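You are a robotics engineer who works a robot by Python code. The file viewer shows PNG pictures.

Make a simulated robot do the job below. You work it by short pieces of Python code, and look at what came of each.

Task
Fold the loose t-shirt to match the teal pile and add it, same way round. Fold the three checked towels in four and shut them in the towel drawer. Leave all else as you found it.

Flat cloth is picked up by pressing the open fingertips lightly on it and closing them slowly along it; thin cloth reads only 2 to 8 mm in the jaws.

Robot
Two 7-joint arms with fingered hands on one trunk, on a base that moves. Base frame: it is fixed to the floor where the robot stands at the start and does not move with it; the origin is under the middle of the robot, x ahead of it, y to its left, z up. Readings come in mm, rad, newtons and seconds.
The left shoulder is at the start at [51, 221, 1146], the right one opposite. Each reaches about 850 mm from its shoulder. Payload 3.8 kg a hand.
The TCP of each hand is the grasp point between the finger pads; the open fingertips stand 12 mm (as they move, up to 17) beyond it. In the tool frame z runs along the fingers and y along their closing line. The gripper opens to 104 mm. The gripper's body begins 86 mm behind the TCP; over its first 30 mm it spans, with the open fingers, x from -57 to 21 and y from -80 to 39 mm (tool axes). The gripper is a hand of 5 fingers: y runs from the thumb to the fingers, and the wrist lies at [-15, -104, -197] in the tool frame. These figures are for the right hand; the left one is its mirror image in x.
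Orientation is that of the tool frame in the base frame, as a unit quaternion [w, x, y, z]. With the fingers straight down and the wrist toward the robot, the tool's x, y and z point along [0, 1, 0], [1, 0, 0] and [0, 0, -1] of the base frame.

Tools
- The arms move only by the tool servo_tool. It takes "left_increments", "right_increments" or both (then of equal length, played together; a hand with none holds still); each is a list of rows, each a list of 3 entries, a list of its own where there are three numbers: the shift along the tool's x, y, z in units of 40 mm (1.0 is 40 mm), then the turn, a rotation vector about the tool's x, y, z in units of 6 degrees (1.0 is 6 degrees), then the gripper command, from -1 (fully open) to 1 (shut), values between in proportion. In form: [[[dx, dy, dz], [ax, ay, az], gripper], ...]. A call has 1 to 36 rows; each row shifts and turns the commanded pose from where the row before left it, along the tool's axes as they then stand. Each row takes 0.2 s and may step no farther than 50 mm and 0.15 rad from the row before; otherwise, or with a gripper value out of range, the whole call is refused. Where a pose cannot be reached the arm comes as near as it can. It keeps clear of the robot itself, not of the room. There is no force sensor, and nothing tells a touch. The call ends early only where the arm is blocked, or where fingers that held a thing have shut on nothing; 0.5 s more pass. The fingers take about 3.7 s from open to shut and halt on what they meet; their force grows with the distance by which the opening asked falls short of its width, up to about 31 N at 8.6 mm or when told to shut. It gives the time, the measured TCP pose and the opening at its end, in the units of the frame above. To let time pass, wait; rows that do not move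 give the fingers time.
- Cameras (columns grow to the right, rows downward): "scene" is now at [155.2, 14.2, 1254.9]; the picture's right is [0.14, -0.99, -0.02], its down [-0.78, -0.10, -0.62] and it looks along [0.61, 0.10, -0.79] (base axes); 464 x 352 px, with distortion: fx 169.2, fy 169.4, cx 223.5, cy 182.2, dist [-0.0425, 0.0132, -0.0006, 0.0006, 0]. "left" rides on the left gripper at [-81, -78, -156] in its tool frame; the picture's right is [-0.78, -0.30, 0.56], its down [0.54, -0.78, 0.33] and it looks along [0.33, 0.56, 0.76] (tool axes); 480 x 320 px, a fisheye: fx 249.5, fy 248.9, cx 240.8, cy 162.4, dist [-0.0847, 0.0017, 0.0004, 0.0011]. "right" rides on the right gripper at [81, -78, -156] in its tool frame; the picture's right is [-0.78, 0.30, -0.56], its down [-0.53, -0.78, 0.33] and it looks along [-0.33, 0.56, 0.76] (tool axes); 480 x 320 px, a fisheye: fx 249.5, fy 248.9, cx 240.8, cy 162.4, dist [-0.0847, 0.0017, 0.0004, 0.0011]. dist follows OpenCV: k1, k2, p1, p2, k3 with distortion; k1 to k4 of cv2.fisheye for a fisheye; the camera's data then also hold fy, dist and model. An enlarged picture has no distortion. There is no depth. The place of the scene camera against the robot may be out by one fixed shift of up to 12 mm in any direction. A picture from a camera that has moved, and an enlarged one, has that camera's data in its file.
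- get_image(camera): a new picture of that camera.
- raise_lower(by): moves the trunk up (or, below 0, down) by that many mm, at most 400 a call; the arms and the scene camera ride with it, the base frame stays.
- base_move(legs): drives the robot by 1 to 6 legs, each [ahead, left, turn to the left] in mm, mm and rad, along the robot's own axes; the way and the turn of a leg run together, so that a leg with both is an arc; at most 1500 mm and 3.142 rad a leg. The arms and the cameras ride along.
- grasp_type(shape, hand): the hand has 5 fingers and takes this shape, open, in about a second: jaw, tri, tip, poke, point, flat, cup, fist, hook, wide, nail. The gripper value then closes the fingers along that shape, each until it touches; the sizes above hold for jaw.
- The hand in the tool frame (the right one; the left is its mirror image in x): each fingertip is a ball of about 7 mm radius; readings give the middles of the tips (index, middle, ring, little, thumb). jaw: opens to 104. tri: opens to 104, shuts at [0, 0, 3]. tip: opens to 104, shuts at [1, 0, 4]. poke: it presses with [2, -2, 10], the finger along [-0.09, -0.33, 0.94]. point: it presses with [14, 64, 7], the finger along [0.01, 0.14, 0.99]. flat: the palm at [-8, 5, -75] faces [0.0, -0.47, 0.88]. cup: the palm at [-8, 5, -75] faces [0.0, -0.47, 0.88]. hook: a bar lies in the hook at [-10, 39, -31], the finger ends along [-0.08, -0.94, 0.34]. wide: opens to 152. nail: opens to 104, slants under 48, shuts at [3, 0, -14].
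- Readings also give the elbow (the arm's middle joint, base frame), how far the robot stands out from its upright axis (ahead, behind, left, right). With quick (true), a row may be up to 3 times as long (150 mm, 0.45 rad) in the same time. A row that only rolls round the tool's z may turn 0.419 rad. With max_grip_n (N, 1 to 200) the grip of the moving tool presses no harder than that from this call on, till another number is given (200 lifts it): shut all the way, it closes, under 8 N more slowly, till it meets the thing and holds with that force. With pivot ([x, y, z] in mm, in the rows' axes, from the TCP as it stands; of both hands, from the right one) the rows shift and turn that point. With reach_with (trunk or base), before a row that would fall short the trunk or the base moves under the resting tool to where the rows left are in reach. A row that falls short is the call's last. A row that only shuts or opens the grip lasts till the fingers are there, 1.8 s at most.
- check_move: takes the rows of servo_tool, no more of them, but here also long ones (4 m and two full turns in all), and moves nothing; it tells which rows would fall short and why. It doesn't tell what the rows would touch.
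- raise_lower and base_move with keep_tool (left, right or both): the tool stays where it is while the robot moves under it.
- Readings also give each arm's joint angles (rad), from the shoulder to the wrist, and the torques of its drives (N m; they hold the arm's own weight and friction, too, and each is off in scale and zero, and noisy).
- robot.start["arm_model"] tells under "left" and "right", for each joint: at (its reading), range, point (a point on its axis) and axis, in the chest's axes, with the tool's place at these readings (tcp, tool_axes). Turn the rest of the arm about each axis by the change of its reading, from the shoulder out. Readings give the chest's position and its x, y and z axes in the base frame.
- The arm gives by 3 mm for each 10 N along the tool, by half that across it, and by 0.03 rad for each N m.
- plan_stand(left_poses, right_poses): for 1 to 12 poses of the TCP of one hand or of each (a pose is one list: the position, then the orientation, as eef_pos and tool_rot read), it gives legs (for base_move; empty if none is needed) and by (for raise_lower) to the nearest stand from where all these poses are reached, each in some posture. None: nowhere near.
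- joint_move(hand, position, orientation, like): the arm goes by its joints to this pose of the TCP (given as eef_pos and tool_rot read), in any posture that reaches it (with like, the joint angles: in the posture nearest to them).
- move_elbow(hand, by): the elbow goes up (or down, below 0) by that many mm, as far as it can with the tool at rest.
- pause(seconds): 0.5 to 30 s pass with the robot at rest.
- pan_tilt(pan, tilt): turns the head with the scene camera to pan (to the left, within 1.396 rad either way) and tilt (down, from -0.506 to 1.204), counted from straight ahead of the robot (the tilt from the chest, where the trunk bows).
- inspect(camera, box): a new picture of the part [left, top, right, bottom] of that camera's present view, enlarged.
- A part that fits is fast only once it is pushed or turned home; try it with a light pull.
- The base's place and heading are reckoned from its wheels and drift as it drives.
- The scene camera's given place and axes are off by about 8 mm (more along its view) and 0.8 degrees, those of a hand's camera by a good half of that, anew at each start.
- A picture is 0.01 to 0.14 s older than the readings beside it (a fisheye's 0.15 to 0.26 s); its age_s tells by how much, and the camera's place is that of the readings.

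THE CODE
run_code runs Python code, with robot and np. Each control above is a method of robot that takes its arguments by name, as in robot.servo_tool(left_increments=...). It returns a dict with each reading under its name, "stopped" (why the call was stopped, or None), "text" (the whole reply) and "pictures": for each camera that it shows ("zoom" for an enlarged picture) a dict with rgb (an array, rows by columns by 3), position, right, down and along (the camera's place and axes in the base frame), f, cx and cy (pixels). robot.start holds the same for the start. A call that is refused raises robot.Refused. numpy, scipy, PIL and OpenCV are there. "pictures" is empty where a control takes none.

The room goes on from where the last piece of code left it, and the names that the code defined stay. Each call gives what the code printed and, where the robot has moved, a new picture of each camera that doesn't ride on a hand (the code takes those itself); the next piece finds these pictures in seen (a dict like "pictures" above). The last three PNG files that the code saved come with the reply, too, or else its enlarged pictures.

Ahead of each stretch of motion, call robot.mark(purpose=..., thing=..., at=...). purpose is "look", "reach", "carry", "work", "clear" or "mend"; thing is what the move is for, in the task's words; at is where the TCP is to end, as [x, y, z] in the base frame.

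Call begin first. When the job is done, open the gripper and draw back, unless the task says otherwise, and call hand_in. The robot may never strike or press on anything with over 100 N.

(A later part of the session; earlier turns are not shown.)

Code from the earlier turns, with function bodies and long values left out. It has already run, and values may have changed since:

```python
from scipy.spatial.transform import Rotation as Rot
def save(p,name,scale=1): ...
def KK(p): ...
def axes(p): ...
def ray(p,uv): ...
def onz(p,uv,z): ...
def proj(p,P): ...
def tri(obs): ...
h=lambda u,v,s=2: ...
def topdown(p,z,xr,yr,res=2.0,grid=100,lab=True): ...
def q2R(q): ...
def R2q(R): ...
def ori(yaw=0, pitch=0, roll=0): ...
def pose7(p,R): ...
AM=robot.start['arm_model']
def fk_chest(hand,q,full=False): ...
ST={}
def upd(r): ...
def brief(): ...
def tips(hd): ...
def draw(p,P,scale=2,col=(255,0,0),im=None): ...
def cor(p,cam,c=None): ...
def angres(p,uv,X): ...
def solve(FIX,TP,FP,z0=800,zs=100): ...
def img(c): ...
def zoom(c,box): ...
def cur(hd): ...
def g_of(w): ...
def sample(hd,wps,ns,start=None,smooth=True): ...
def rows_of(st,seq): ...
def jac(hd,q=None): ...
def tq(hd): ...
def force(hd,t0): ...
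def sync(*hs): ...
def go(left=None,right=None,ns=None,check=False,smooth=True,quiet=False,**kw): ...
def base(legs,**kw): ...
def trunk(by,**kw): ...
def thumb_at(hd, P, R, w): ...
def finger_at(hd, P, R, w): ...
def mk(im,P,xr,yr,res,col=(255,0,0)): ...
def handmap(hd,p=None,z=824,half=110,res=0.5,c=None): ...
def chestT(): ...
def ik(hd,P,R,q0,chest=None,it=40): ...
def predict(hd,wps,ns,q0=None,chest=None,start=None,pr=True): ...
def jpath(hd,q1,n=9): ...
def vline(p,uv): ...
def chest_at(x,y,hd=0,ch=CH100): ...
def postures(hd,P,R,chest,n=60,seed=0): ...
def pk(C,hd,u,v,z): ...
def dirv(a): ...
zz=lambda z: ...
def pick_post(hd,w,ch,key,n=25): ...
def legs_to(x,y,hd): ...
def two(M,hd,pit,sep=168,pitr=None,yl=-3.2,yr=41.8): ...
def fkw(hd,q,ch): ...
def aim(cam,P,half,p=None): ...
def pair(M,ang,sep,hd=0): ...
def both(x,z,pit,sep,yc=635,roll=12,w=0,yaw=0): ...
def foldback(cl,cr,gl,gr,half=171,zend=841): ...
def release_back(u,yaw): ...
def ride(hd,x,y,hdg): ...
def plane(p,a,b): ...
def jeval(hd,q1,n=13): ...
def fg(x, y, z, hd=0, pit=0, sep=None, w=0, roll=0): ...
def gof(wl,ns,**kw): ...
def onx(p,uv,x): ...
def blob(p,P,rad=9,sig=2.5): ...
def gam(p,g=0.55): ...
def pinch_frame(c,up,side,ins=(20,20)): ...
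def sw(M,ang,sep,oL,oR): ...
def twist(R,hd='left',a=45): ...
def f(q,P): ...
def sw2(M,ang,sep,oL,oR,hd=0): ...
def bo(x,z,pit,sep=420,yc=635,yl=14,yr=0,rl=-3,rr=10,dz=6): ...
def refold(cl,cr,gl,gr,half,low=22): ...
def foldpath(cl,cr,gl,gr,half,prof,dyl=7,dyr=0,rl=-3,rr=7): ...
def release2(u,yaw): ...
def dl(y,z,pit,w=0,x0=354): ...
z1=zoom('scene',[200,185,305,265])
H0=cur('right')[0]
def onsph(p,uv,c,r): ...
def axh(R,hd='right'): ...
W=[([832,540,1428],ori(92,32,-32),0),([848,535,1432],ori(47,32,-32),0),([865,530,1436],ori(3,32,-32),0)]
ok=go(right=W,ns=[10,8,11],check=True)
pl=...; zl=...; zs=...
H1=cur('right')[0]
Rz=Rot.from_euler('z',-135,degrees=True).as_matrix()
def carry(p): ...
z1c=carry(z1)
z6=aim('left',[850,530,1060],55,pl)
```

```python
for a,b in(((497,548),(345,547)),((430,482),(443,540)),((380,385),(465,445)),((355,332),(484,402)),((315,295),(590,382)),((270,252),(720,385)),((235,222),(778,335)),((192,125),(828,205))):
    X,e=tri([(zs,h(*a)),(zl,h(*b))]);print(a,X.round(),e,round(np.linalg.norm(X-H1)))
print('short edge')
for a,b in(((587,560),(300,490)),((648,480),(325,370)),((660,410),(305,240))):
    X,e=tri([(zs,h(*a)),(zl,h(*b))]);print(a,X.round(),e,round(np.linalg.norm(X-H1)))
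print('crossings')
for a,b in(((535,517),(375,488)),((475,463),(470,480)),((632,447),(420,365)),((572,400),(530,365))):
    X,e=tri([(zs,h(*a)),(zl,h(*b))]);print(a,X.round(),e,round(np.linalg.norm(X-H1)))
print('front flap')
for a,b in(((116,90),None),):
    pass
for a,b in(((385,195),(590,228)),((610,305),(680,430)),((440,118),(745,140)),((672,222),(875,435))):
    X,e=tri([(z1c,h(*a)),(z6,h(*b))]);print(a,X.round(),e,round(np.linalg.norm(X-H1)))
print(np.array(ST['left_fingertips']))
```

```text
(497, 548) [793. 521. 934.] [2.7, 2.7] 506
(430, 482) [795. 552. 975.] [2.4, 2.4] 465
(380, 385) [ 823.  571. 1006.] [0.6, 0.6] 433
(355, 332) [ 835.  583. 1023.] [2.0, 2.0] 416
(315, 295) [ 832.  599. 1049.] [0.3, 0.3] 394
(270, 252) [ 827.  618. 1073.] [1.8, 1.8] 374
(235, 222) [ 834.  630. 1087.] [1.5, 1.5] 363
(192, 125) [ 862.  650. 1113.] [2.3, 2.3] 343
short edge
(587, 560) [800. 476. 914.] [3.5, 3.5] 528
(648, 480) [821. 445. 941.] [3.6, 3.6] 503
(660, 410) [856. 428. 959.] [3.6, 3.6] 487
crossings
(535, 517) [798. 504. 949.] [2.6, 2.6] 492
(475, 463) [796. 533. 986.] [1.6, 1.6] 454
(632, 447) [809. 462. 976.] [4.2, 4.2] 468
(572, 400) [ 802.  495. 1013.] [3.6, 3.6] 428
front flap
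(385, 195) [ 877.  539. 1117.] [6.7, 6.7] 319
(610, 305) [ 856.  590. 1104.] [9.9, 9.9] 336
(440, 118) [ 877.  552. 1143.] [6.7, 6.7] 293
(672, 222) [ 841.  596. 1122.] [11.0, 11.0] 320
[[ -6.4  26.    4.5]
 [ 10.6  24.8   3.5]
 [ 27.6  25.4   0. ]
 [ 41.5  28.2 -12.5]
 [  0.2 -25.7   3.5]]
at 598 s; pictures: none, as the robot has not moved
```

```python
C4=np.array([838,539,1004.])
W=[([905,680,1004],ori(-30,0,-78),36),([876,622,998],ori(-18,0,-80),36)]
W2=[([853,562,998],ori(2,0,-80),36),([849,535,1014],ori(18,0,-80),36),([854,524,1027],ori(24,0,-80),36)]
predict('left',W+W2,[4,4,4,4,3]);ok=go(left=W+W2,ns=[4,4,4,4,3],check=True)
if ok:
    robot.mark(purpose='reach',thing='blue checked towel',at=[854,524,1027])
    go(left=W,ns=[4,5])
    plC=img('left');zl2=aim('left',[845,535,1020],70,plC);ps=img('scene');zs2=aim('scene',[840,550,1000],55,ps)
    save(gam(zl2,.55),'a.png',2);save(gam(zs2,.7),'b.png',2);save(gam(plC,.7),'c.png',2)
    print(proj(zl2,[C4])*2)
```

```text
left [ 905.  680. 1004.] e 0 0.00 elb [ 597.  997. 1024.] wr [ 913.  902. 1030.] [ 1.07  0.73 -0.88  1.28  2.41 -1.09  0.04]
left [876. 622. 998.] e 0 0.00 elb [ 562. 1022. 1012.] wr [ 838.  842. 1018.] [ 0.93  0.85 -0.92  1.68  2.32 -0.6   0.21]
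left [853. 562. 998.] e 0 0.00 elb [ 605. 1028. 1141.] wr [ 742.  755. 1017.] [ 1.74  0.89 -2.    2.05  2.36  0.38  0.57]
left [ 849.  535. 1014.] e 0 0.00 elb [ 640.  985. 1171.] wr [ 689.  690. 1034.] [ 1.87  0.69 -2.1   2.19  2.83  0.9   0.32]
left [ 854.  524. 1027.] e 5 0.03 elb [ 617.  985. 1042.] wr [ 676.  661. 1035.] [ 1.25  0.7  -1.5   2.19  2.86  0.98 -0.19]
max step 18 mm 0.087 rad; every row is in reach
left at [877.1 623.8 997.8] err [ 1.1  1.8 -0.2] ang 0.004 w 35.8
[[325.719 485.994]]
at 601 s; pictures: scene, a.png, b.png, c.png
```

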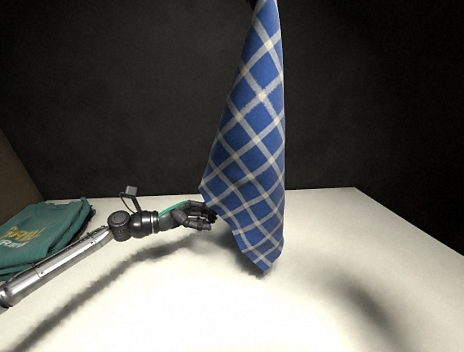

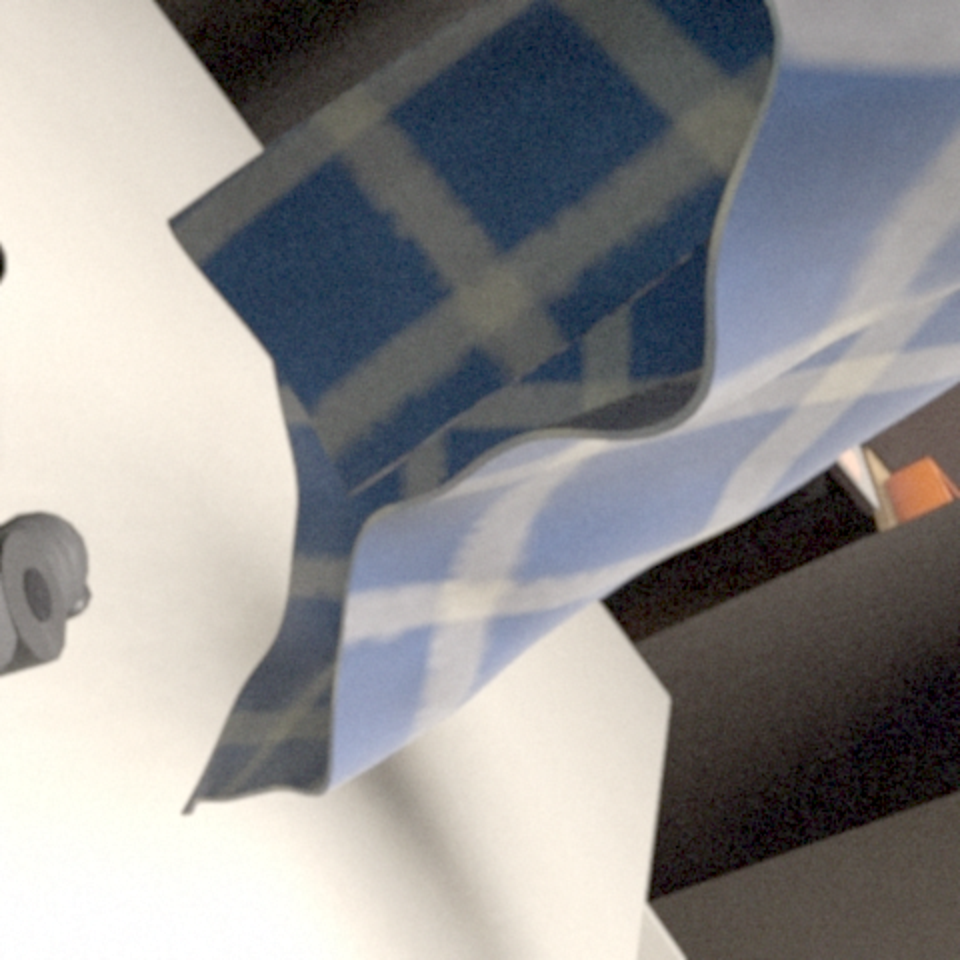

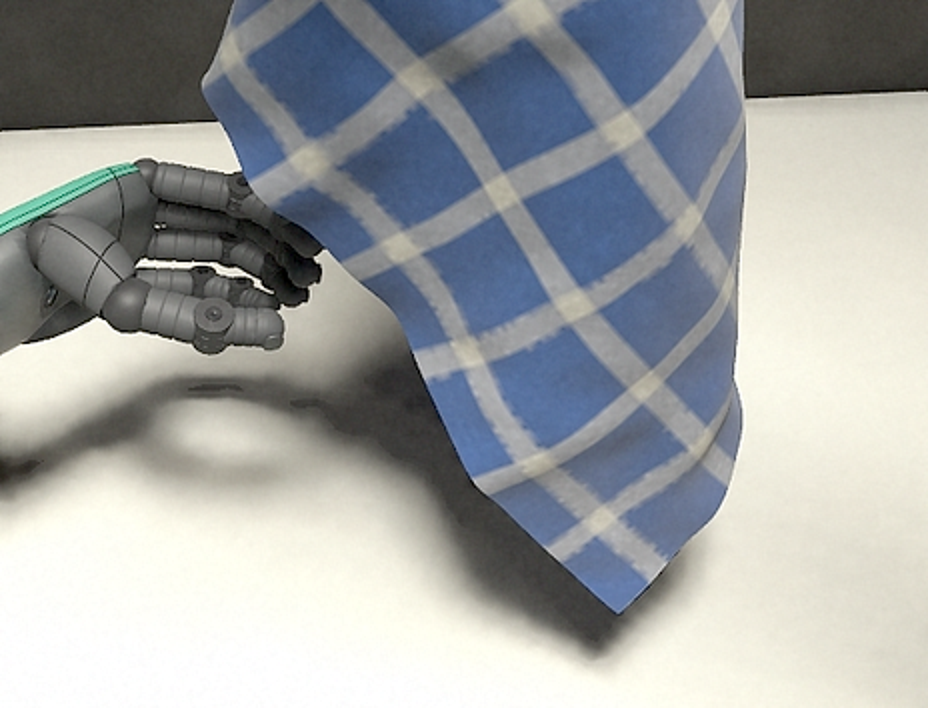

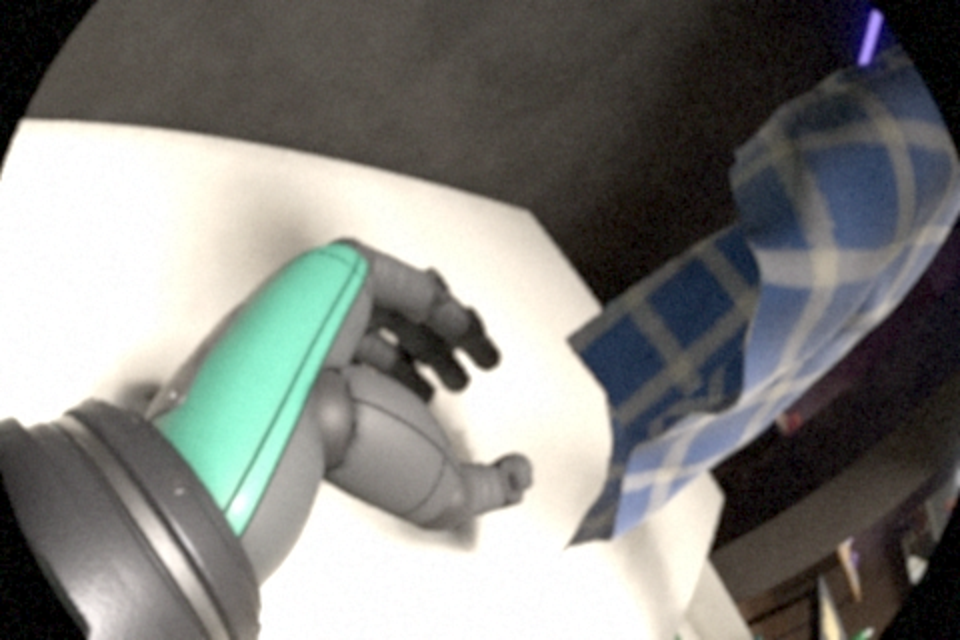

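```python
for n,a,b in(('C4',(350,494),(432,352)),('cross',(490,305),(522,214)),('cross2',(355,115),(398,88)),('bs',(325,440),(400,312)),('bs2',(190,255),(278,190)),('crossup',(725,125),(680,85)),('C3',(186,812),(291,553)),('rim',(372,517),(484,402))):
    X,e=tri([(zl2,h(*a)),(zl,h(*b))]);print(n,X.round(),e)
print(np.array(AM['left']['range']).round(2).tolist());brief()
for d in([0,0,0],[50,40,0],[70,60,0],[40,80,0]):
    d=np.array(d);print(d)
    predict('right',[(H1+d,ori(3,32,-32),0)],[6])
    for ro in(-80,-70):
        W2=[(d+[853,562,998],ori(0,0,ro),36),(d+[849,535,1014],ori(12,0,ro),36),(d+[854,524,1027],ori(18,0,ro),36)]
        predict('left',W2,[6,6,4])
```

```text
C4 [ 834.  535. 1005.] [0.7, 0.7]
cross [ 851.  531. 1049.] [0.2, 0.2]
cross2 [ 897.  521. 1047.] [1.0, 1.0]
bs [ 845.  523. 1002.] [0.7, 0.7]
bs2 [895. 516. 998.] [0.1, 0.1]
crossup [ 855.  533. 1099.] [0.3, 0.3]
C3 [785. 488. 899.] [2.3, 2.3]
rim [ 831.  575. 1021.] [1.6, 1.6]
[[-1.15, 2.97], [-0.4, 2.57], [-2.57, 2.57], [0.03, 2.51], [-2.86, 2.86], [-2.01, 2.01], [-3.0, 3.0]]
left [877.1 623.8 997.8] ypr [-18.    0.2 -80.1] w 35.8 elb [562.0, 1021.2, 1012.1] q [0.929, 0.848, -0.92, 1.676, 2.335, -0.611, 0.192]
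right [ 865.7  530.6 1434.7] ypr [  3.1  32.  -32.2] w 1.7 elb [600.0, 342.9, 1356.8] q [2.487, 0.209, -1.349, 1.302, 0.86, -1.859, 0.641]
t 600.6 base [346.6, 597.4, -0.001] chest [358.2, 598.0, 1153.1] [0.9902, -0.0043, -0.1399] trunk [-226.0, 230.0] out [600.0, 360.0, 500.0, 360.0]
[0 0 0]
right [ 866.  531. 1435.] e 0 0.00 elb [ 600.  344. 1357.] wr [ 680.  613. 1528.] [ 2.49  0.21 -1.35  1.3   0.86 -1.86  0.64]
left [853. 562. 998.] e 0 0.00 elb [ 602. 1030. 1134.] wr [ 748.  759. 1018.] [ 1.69  0.9  -1.95  2.03  2.29  0.32  0.62]
left [ 849.  535. 1014.] e 0 0.00 elb [ 631.  997. 1169.] wr [ 706.  706. 1034.] [ 1.87  0.74 -2.1   2.16  2.74  0.73  0.36]
left [ 854.  524. 1027.] e 1 0.00 elb [ 648.  931. 1253.] wr [ 694.  680. 1045.] [ 2.19  0.47 -2.37  2.17  2.86  0.98  0.65]
left [853. 562. 998.] e 0 0.00 elb [ 617.  996. 1231.] wr [ 748.  753. 1052.] [ 2.17  0.72 -2.38  2.07  2.43  0.4   0.71]
left [ 849.  535. 1014.] e 0 0.00 elb [ 628.  914. 1304.] wr [ 707.  700. 1067.] [ 2.4   0.39 -2.53  2.18  2.86  0.77  0.73]
left [ 854.  524. 1027.] e 11 0.08 elb [ 628.  893. 1315.] wr [ 710.  694. 1065.] [ 2.43  0.31 -2.57  2.16  2.86  0.85  0.84]
[50 40  0]
right [ 916.  571. 1435.] e 0 0.00 elb [ 606.  405. 1352.] wr [ 730.  653. 1528.] [ 2.47  0.   -1.4   0.97  0.82 -1.72  0.59]
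left [903. 602. 998.] e 0 0.00 elb [ 578. 1038. 1070.] wr [ 799.  799. 1017.] [ 1.28  0.94 -1.43  1.85  2.04 -0.01  0.69]
left [ 899.  575. 1014.] e 0 0.00 elb [ 616. 1015. 1161.] wr [ 756.  746. 1034.] [ 1.83  0.83 -2.05  2.01  2.62  0.53  0.44]
left [ 904.  564. 1027.] e 0 0.00 elb [ 629.  999. 1177.] wr [ 744.  719. 1047.] [ 1.9   0.75 -2.08  2.05  2.81  0.7   0.36]
left [903. 602. 998.] e 0 0.00 elb [ 584. 1039. 1091.] wr [ 799.  793. 1051.] [ 1.4   0.95 -1.48  1.89  1.09 -0.18  1.63]
left [ 899.  575. 1014.] e 0 0.00 elb [ 579. 1013. 1021.] wr [ 757.  740. 1067.] [ 1.03  0.81 -1.06  2.04  0.45 -0.6   2.09]
left [ 904.  564. 1027.] e 0 0.00 elb [ 589.  993. 1008.] wr [ 746.  713. 1080.] [ 1.01  0.73 -1.02  2.07  0.31 -0.77  2.18]
[70 60  0]
right [ 936.  591. 1435.] e 0 0.00 elb [ 602.  441. 1347.] wr [ 750.  673. 1528.] [ 2.46 -0.13 -1.41  0.76  0.8  -1.64  0.55]
left [923. 622. 998.] e 0 0.00 elb [ 570. 1033. 1043.] wr [ 819.  819. 1017.] [ 1.1   0.92 -1.19  1.77  2.11 -0.15  0.54]
left [ 919.  595. 1014.] e 0 0.00 elb [ 610. 1023. 1156.] wr [ 776.  766. 1034.] [ 1.81  0.86 -2.02  1.95  2.55  0.44  0.5 ]
left [ 924.  584. 1027.] e 0 0.00 elb [ 622. 1007. 1175.] wr [ 764.  739. 1047.] [ 1.9   0.79 -2.08  1.99  2.76  0.61  0.4 ]
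left [923. 622. 998.] e 0 0.00 elb [ 586. 1040. 1102.] wr [ 819.  813. 1051.] [ 1.47  0.96 -1.55  1.81  1.62 -0.14  1.12]
left [ 919.  595. 1014.] e 0 0.00 elb [ 579. 1020. 1034.] wr [ 777.  760. 1067.] [ 1.08  0.85 -1.09  1.98  0.54 -0.52  2.03]
left [ 924.  584. 1027.] e 0 0.00 elb [ 587. 1003. 1019.] wr [ 766.  733. 1080.] [ 1.04  0.77 -1.03  2.01  0.38 -0.7   2.15]
[40 80  0]
right [ 906.  611. 1435.] e 0 0.00 elb [ 596.  444. 1352.] wr [ 720.  693. 1528.] [ 2.49 -0.13 -1.4   0.83  0.82 -1.72  0.59]
left [893. 642. 998.] e 0 0.00 elb [ 541. 1055. 1047.] wr [ 789.  839. 1017.] [ 1.02  1.03 -1.14  1.89  2.15 -0.14  0.5 ]
left [ 889.  615. 1014.] e 0 0.00 elb [ 581. 1048. 1145.] wr [ 746.  786. 1034.] [ 1.76  1.   -1.98  2.08  2.57  0.43  0.4 ]
left [ 894.  604. 1027.] e 0 0.00 elb [ 596. 1036. 1160.] wr [ 734.  759. 1047.] [ 1.84  0.93 -2.03  2.12  2.77  0.62  0.3 ]
left [893. 642. 998.] e 0 0.00 elb [ 557. 1061. 1102.] wr [ 789.  833. 1051.] [ 1.42  1.08 -1.51  1.93  1.56 -0.14  1.16]
left [ 889.  615. 1014.] e 0 0.00 elb [ 552. 1043. 1038.] wr [ 747.  780. 1067.] [ 1.01  0.96 -1.05  2.1   0.52 -0.52  2.07]
left [ 894.  604. 1027.] e 0 0.00 elb [ 563. 1027. 1022.] wr [ 736.  753. 1080.] [ 0.97  0.88 -0.99  2.14  0.37 -0.7   2.18]
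at 601 s; pictures: none, as the robot has not moved
```

```python
W2=[([861,587,996],ori(-9,0,-67),36),([848,549,997],ori(3,0,-64),36),([846,527,1011],ori(11,0,-69),36),([850,520,1028],ori(15,0,-73),36)]
ns=[6,7,4,4]
q=predict('left',W2,ns);ok=go(left=W2,ns=ns,check=True)
if ok and q[5]<0:
    go(left=W2,ns=ns);brief()
    plD=img('left');zl3=aim('left',[850,525,1030],70,plD);ps=img('scene');zs3=aim('scene',[840,550,1000],55,ps)
    save(gam(zl3,.55),'a.png',2);save(gam(zs3,.7),'b.png',2);save(gam(plD,.7),'c.png',2)
```

```text
left [861. 587. 996.] e 0 0.00 elb [ 580. 1043. 1091.] wr [ 787.  789. 1059.] [ 1.39  0.97 -1.46  1.94  1.61 -0.25  1.04]
left [848. 549. 997.] e 0 0.00 elb [ 586. 1020. 1044.] wr [ 734.  727. 1070.] [ 1.16  0.85 -1.22  2.12  0.58 -0.59  1.98]
left [ 846.  527. 1011.] e 0 0.00 elb [ 587.  994. 1007.] wr [ 707.  693. 1068.] [ 1.01  0.73 -1.12  2.17  0.27 -0.77  2.21]
left [ 850.  520. 1028.] e 0 0.00 elb [588. 979. 992.] wr [ 699.  680. 1071.] [ 0.97  0.67 -1.08  2.18  0.15 -0.83  2.3 ]
max step 7 mm 0.046 rad; every row is in reach
left at [ 851.5  521.  1027.2] err [ 1.5  1.  -0.8] ang 0.006 w 35.8
left [ 851.5  521.  1027.2] ypr [ 15.3  -0.1 -73.1] w 35.8 elb [591.0, 982.0, 998.8] q [0.993, 0.684, -1.11, 2.18, 0.14, -0.829, 2.339]
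right [ 865.8  530.7 1434.7] ypr [  3.1  32.  -32.2] w 1.7 elb [600.0, 342.9, 1356.8] q [2.485, 0.209, -1.349, 1.304, 0.86, -1.859, 0.642]
t 605.5 base [346.6, 597.5, -0.001] chest [358.1, 598.0, 1153.7] [0.9902, -0.0043, -0.1394] trunk [-226.0, 230.0] out [560.0, 360.0, 450.0, 360.0]
at 606 s; pictures: scene, a.png, b.png, c.png
```

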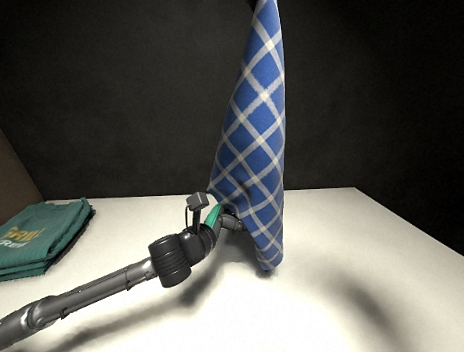

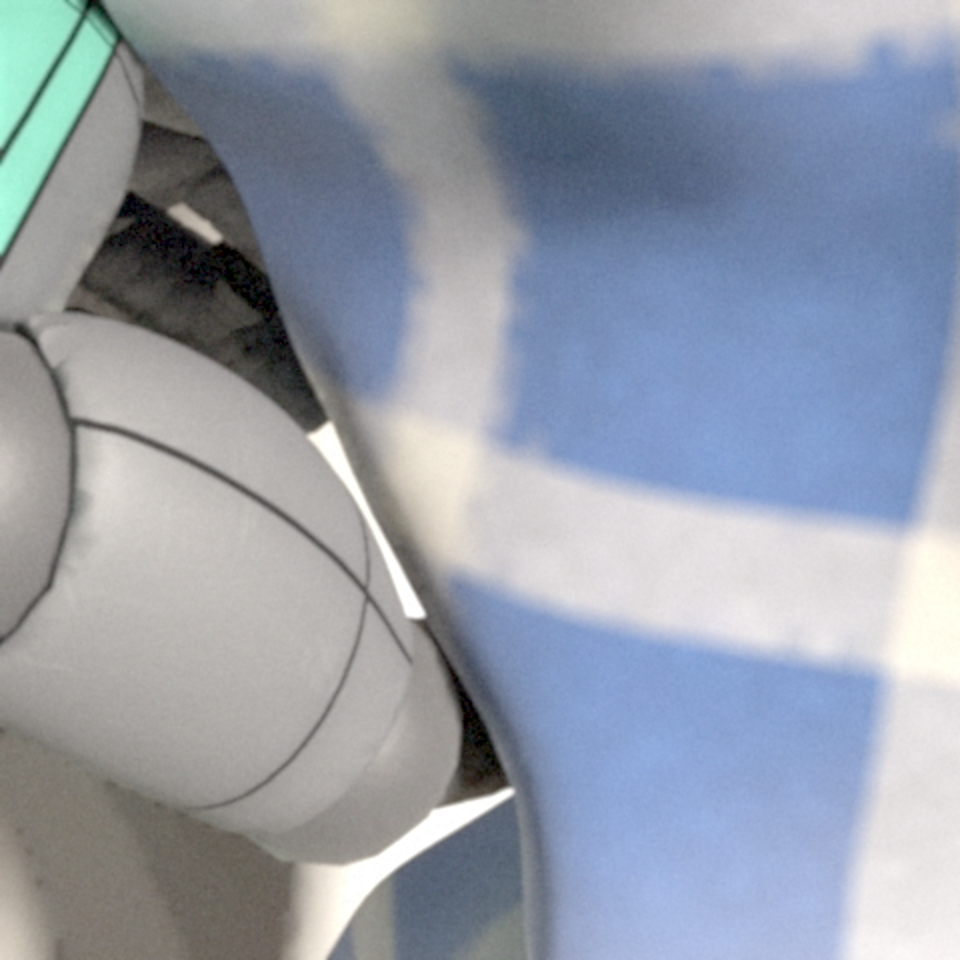

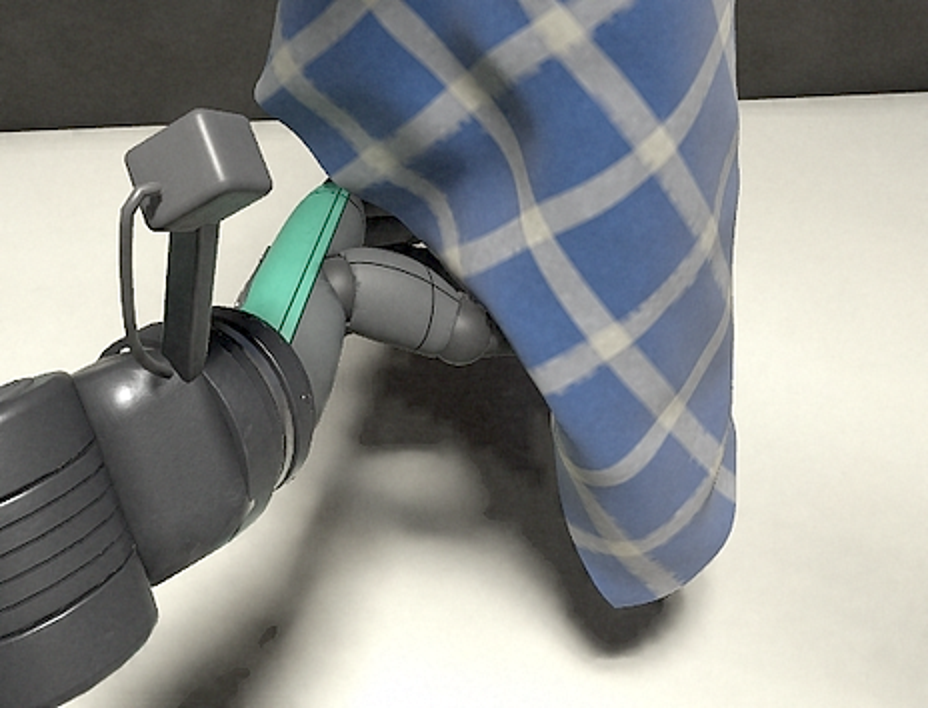

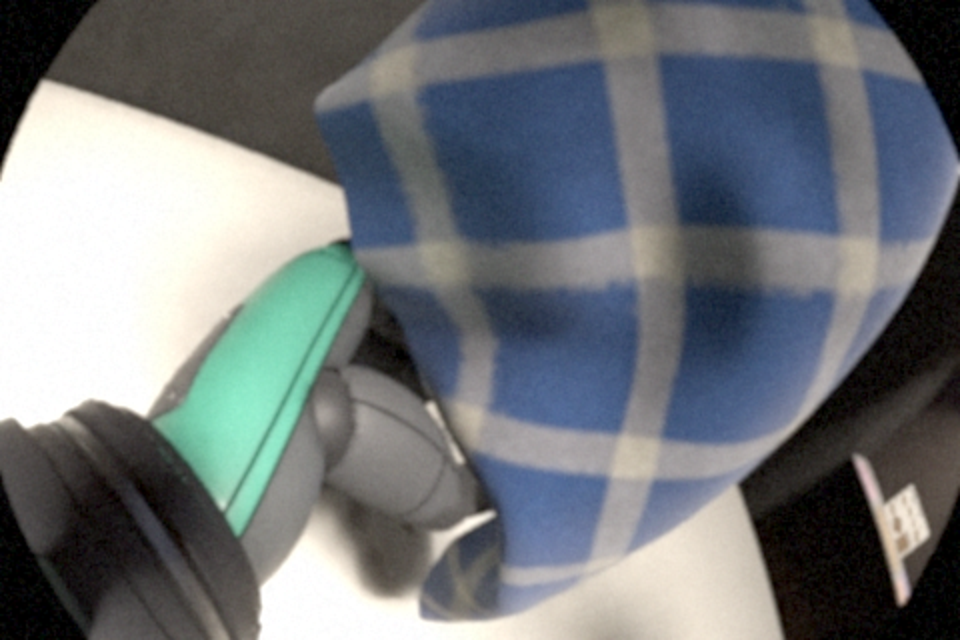

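```python
W=[([853,515,1029],ori(18,0,-74),0),([853,515,1029],ori(18,0,-74),0)]
go(left=W,ns=[8,2]);print(ST['left_grip_width'])
robot.mark(purpose='work',thing='blue checked towel',at=[850,640,1045])
W=[([846,570,1027],ori(14,0,-68),0),([846,650,1045],ori(8,2,-60),0)]
q=predict('left',W,[5,5]);ok=go(left=W,ns=[5,5],check=True)
if ok and ST['left_grip_width']>0.8:
    go(left=W,ns=[5,5])
plD=img('left');zl3=aim('left',cur('left')[0],60,plD);ps=img('scene')
save(gam(zl3,.55),'a.png',2);save(gam(ps,.7),'b.png',2);save(gam(plD,.7),'c.png',2)
```

```text
left at [ 854.6  516.6 1027.9] err [ 1.6  1.6 -1.1] ang 0.003 w 2.2
2.2
left [ 846.  570. 1027.] e 0 0.00 elb [ 570. 1026. 1031.] wr [ 699.  728. 1087.] [ 1.04  0.88 -1.09  2.26  0.33 -0.78  2.24]
left [ 846.  650. 1045.] e 0 0.00 elb [ 525. 1079. 1099.] wr [ 715.  812. 1127.] [ 1.24  1.19 -1.15  2.27  0.85 -0.59  1.84]
max step 19 mm 0.035 rad; every row is in reach
left at [ 847.2  651.5 1045.2] err [1.2 1.5 0.2] ang 0.004 w 1.7
at 612 s; pictures: scene, a.png, b.png, c.png
```

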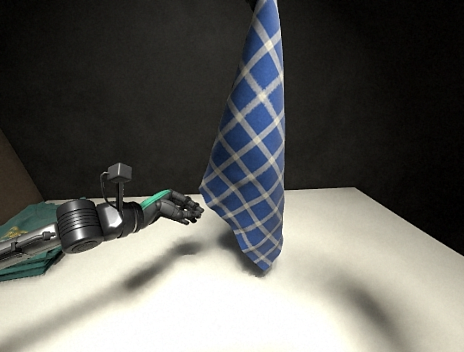

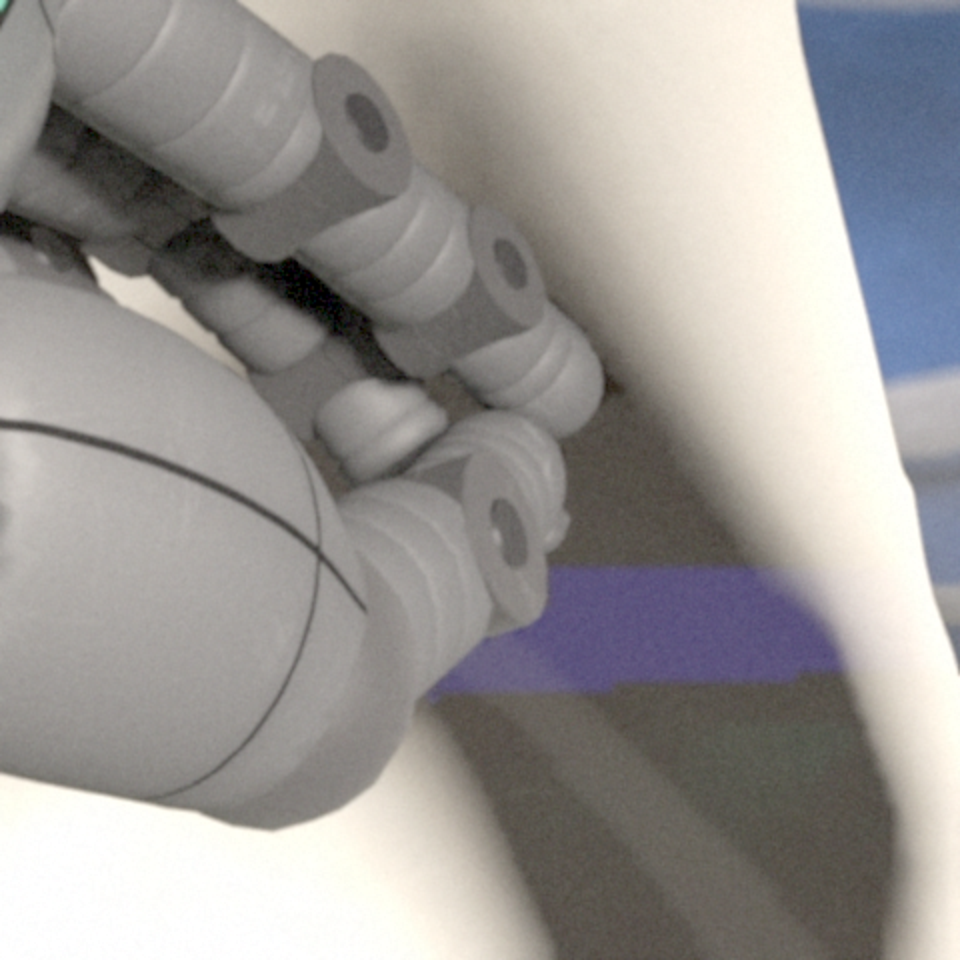

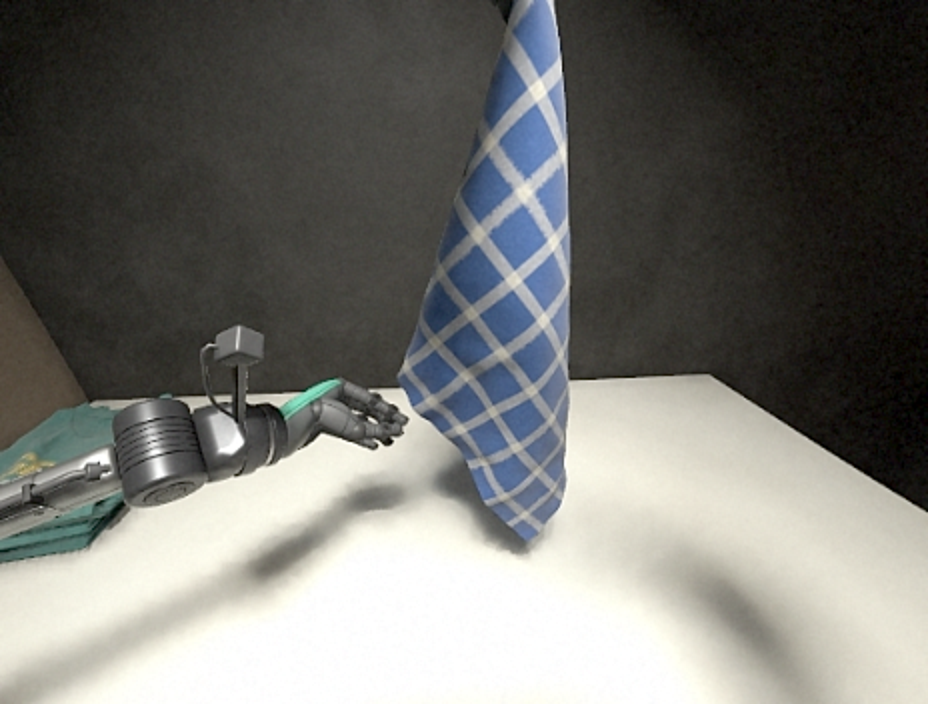

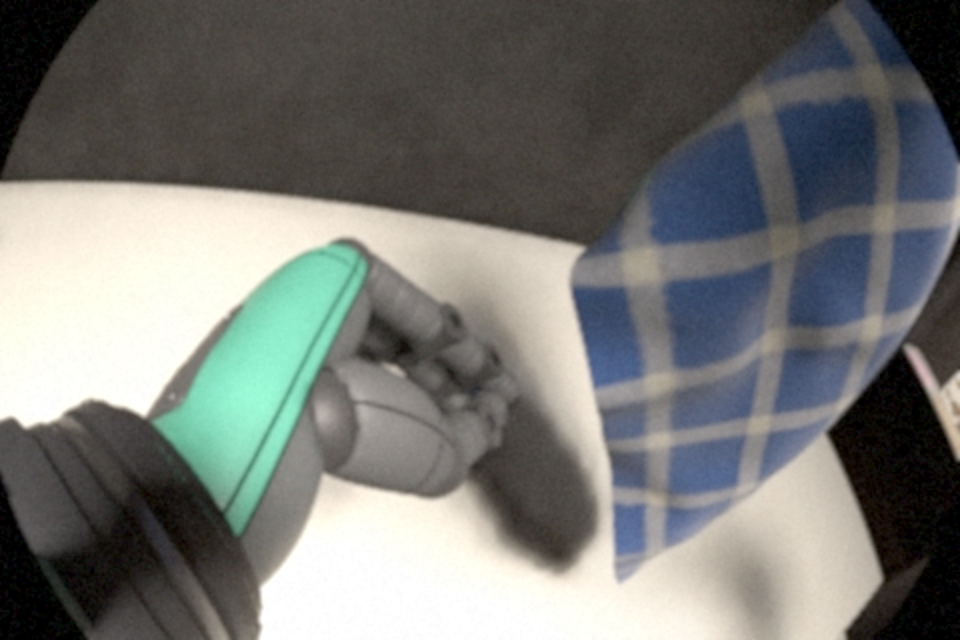

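```python
W=[([918,618,995],ori(-6,0,-68),64)]
q=predict('left',W,[9]);ok=go(left=W,ns=[9],check=True)
cam=np.array(W[0][0])+W[0][1]@[-81,-78,-156];print(cam)
if ok:
    robot.mark(purpose='mend',thing='blue checked towel',at=[862,528,1028])
    go(left=W,ns=[9]);brief();print(ST['left_fingertips'])
    plE=img('left');zl4=aim('left',[845,535,1020],70,plE);ps=img('scene')
    save(gam(zl4,.55),'a.png',2);save(gam(plE,.7),'c.png',2)
    print(proj(zl4,[[834,535,1005],[851,531,1049],[897,521,1047],[845,523,1002]])*2)
```

```text
left [918. 618. 995.] e 0 0.00 elb [ 584. 1030. 1063.] wr [ 834.  816. 1055.] [ 1.23  0.9  -1.23  1.74  1.84 -0.36  0.74]
max step 10 mm 0.032 rad; every row is in reach
[ 852.375  739.825 1128.541]
left at [919.8 619.7 994.2] err [ 1.8  1.7 -0.8] ang 0.004 w 61.0
left [919.8 619.7 994.2] ypr [ -5.8   0.1 -67.9] w 61.0 elb [583.9, 1030.8, 1065.1] q [1.239, 0.906, -1.244, 1.74, 1.85, -0.354, 0.731]
right [ 866.2  530.7 1434.5] ypr [  3.1  32.  -32.2] w 1.7 elb [597.2, 342.0, 1360.0] q [2.499, 0.213, -1.37, 1.304, 0.883, -1.848, 0.651]
t 617.9 base [346.6, 597.5, -0.001] chest [358.4, 598.1, 1153.7] [0.9902, -0.0043, -0.1397] trunk [-226.0, 230.0] out [650.0, 360.0, 510.0, 360.0]
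[[-5.5, 38.9, 4.8], [10.9, 38.0, 3.6], [28.3, 39.6, 0.3], [42.3, 39.2, -11.8], [0.2, -38.5, 3.3]]
[[259.345 373.416]
 [374.551 233.805]
 [260.189  75.317]
 [243.353 323.759]]
at 618 s; pictures: scene, a.png, c.png
```

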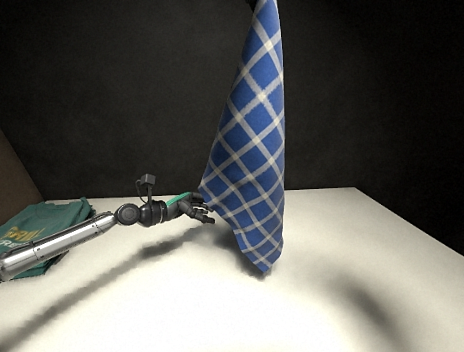

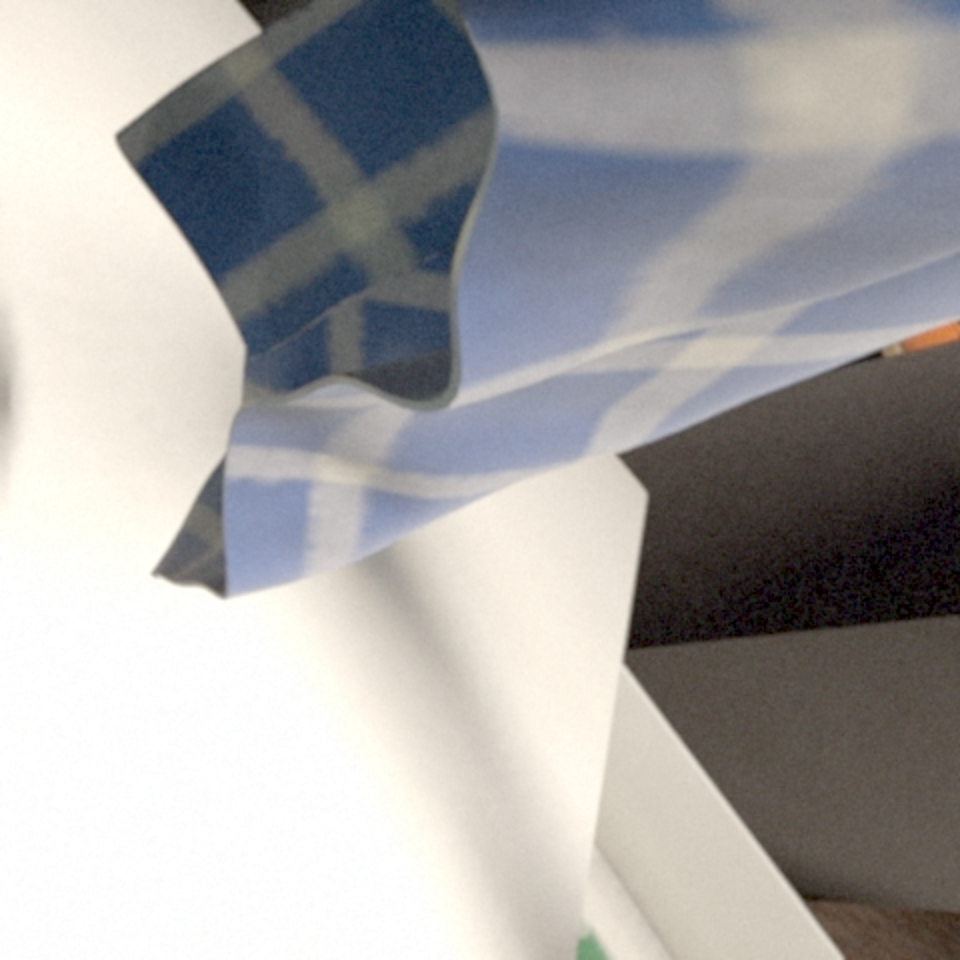

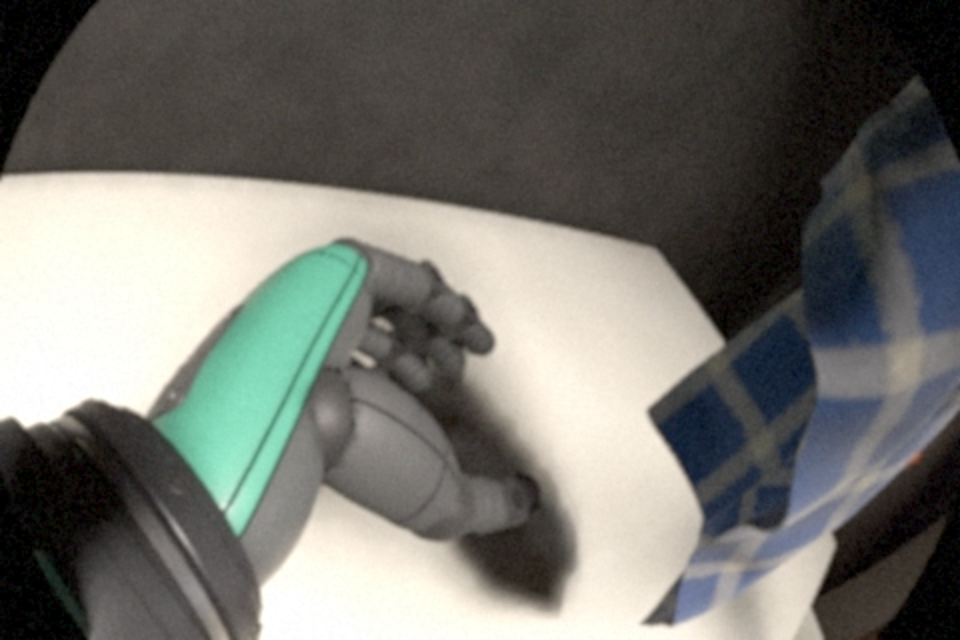

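```python
def thumbpose(T,yaw,roll,w,pit=0):
    R=ori(yaw,pit,roll);return (np.array(T,float)-R@[0,-(w/2+8),3.3],R,w)
W=[thumbpose([858,562,981],4,-64,62),thumbpose([836,514,980],15,-69,62),thumbpose([830,509,1008],19,-72,62),thumbpose([833,508,1028],22,-74,62),thumbpose([850,510,1029],26,-74,48)]
ns=[8,6,4,3,5]
Wc=[thumbpose([858,520,1029],30,-74,0),thumbpose([858,520,1029],30,-74,0)]
q=predict('left',W+Wc,ns+[8,2]);ok=go(left=W+Wc,ns=ns+[8,2],check=True)
if ok and q[5]<0:
    go(left=W,ns=ns)
    plD=img('left');ps=img('scene');zs3=aim('scene',[840,550,1000],55,ps)
    save(gam(zs3,.6),'b.png',2);save(gam(plD,.55),'c.png',2);print(tips('left').round())
```

```text
left [897. 568. 982.] e 0 0.00 elb [ 592. 1014. 1044.] wr [ 780.  744. 1055.] [ 1.17  0.83 -1.23  1.94  0.71 -0.49  1.83]
left [873. 527. 981.] e 0 0.00 elb [580. 973. 976.] wr [ 723.  683. 1038.] [ 0.89  0.65 -1.06  2.07  0.16 -0.76  2.18]
left [ 866.  525. 1009.] e 0 0.00 elb [579. 964. 967.] wr [ 705.  673. 1056.] [ 0.86  0.61 -1.02  2.14  0.07 -0.87  2.25]
left [ 868.  526. 1029.] e 0 0.00 elb [582. 956. 964.] wr [ 699.  666. 1069.] [ 0.86  0.57 -0.99  2.16  0.03 -0.94  2.29]
left [ 877.  527. 1030.] e 0 0.00 elb [585. 944. 959.] wr [ 699.  655. 1070.] [ 0.85  0.53 -0.99  2.14 -0.04 -1.01  2.32]
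left [ 863.  527. 1030.] e 0 0.00 elb [581. 934. 949.] wr [ 676.  643. 1070.] [ 0.82  0.49 -1.01  2.19 -0.14 -1.13  2.35]
left [ 863.  527. 1030.] e 0 0.00 elb [581. 934. 949.] wr [ 676.  643. 1070.] [ 0.82  0.49 -1.01  2.19 -0.14 -1.13  2.35]
max step 10 mm 0.035 rad; every row is in reach
left at [ 878.6  528.1 1028.9] err [ 1.2  1.2 -1. ] ang 0.004 w 46.1
[[ 909.  536. 1033.]
 [ 906.  541. 1017.]
 [ 902.  548. 1002.]
 [ 898.  563.  992.]
 [ 851.  513. 1028.]]
at 624 s; pictures: scene, b.png, c.png
```

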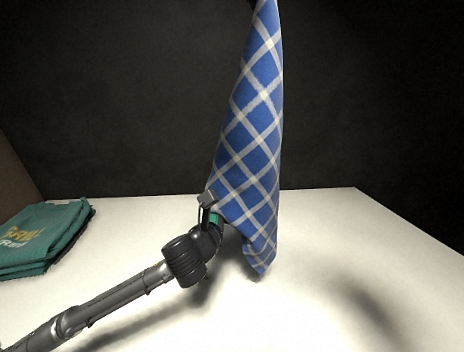

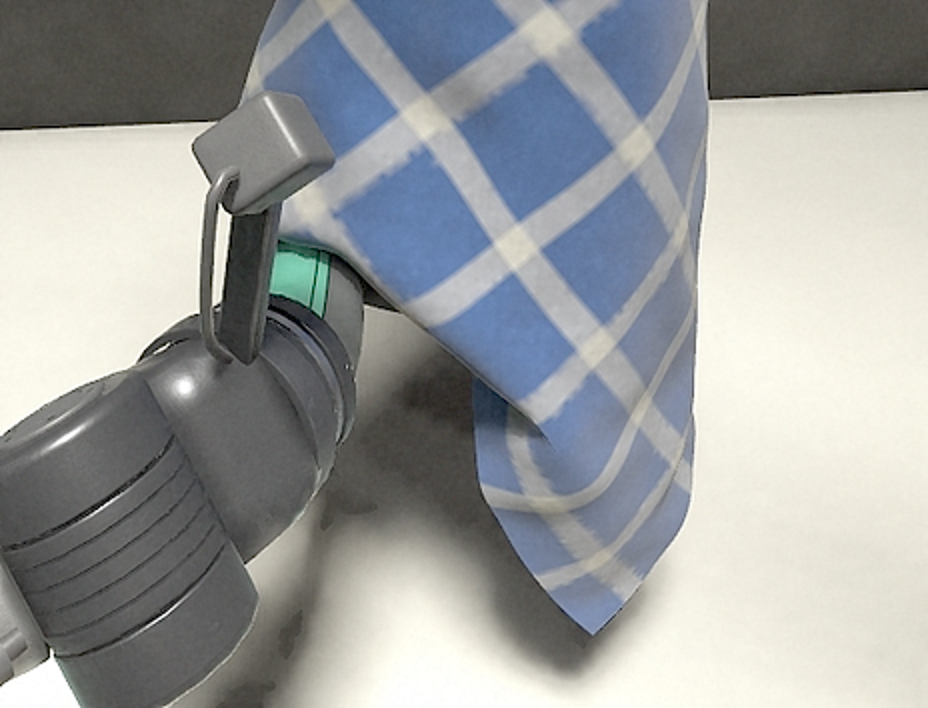

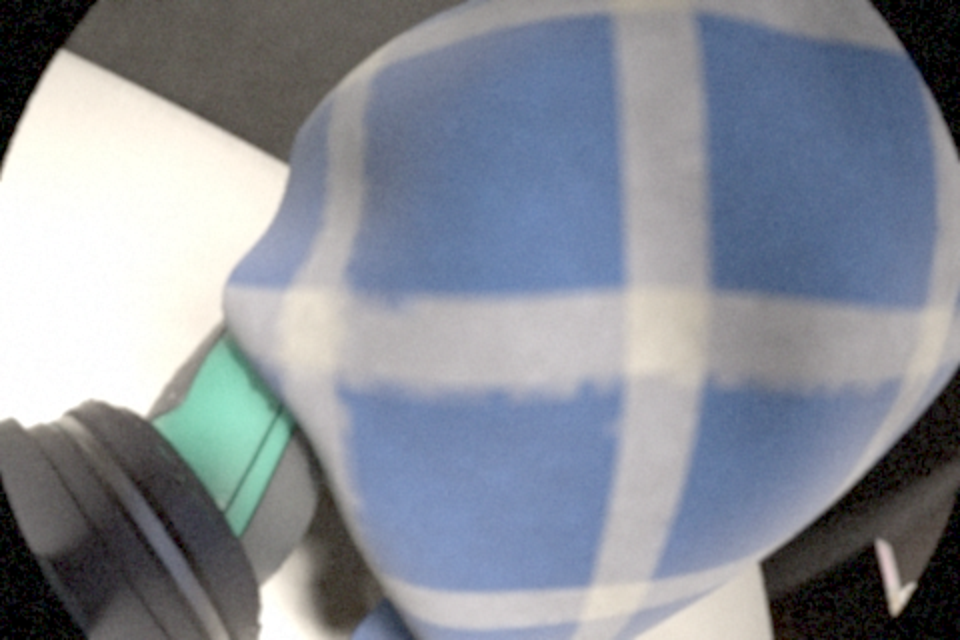

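```python
go(left=[thumbpose([857,521,1029],30,-74,0),thumbpose([857,521,1029],30,-74,0)],ns=[10,2]);print(ST['left_grip_width'],ST['left_fingertips'])
robot.mark(purpose='work',thing='blue checked towel',at=[880,650,1040])
W=[([874,575,1022],ori(22,0,-70),0),([885,645,1036],ori(8,2,-62),0)]
q=predict('left',W,[5,5]);ok=go(left=W,ns=[5,5],check=True)
if ok: go(left=W,ns=[5,5])
plD=img('left');zl3=aim('left',cur('left')[0],60,plD);ps=img('scene')
save(gam(zl3,.55),'a.png',2);save(gam(ps,.7),'b.png',2);save(gam(plD,.7),'c.png',2)
```

```text
left at [ 863.5  529.1 1029.1] err [ 1.2  1.4 -0.8] ang 0.006 w 1.9
1.9 [[-4.4, 12.9, 3.8], [11.4, 2.1, 0.7], [27.9, 3.5, -0.5], [41.6, 6.4, -12.3], [-0.3, 2.1, -0.8]]
left [ 874.  575. 1022.] e 0 0.00 elb [567. 998. 988.] wr [ 706.  713. 1075.] [ 0.88  0.74 -0.95  2.21  0.18 -0.9   2.24]
left [ 885.  645. 1036.] e 0 0.00 elb [ 545. 1061. 1072.] wr [ 754.  810. 1112.] [ 1.14  1.07 -1.05  2.12  0.89 -0.56  1.72]
max step 17 mm 0.056 rad; every row is in reach
left at [ 886.3  647.  1035.5] err [ 1.3  2.  -0.5] ang 0.005 w 0.0
at 630 s; pictures: scene, a.png, b.png, c.png
```

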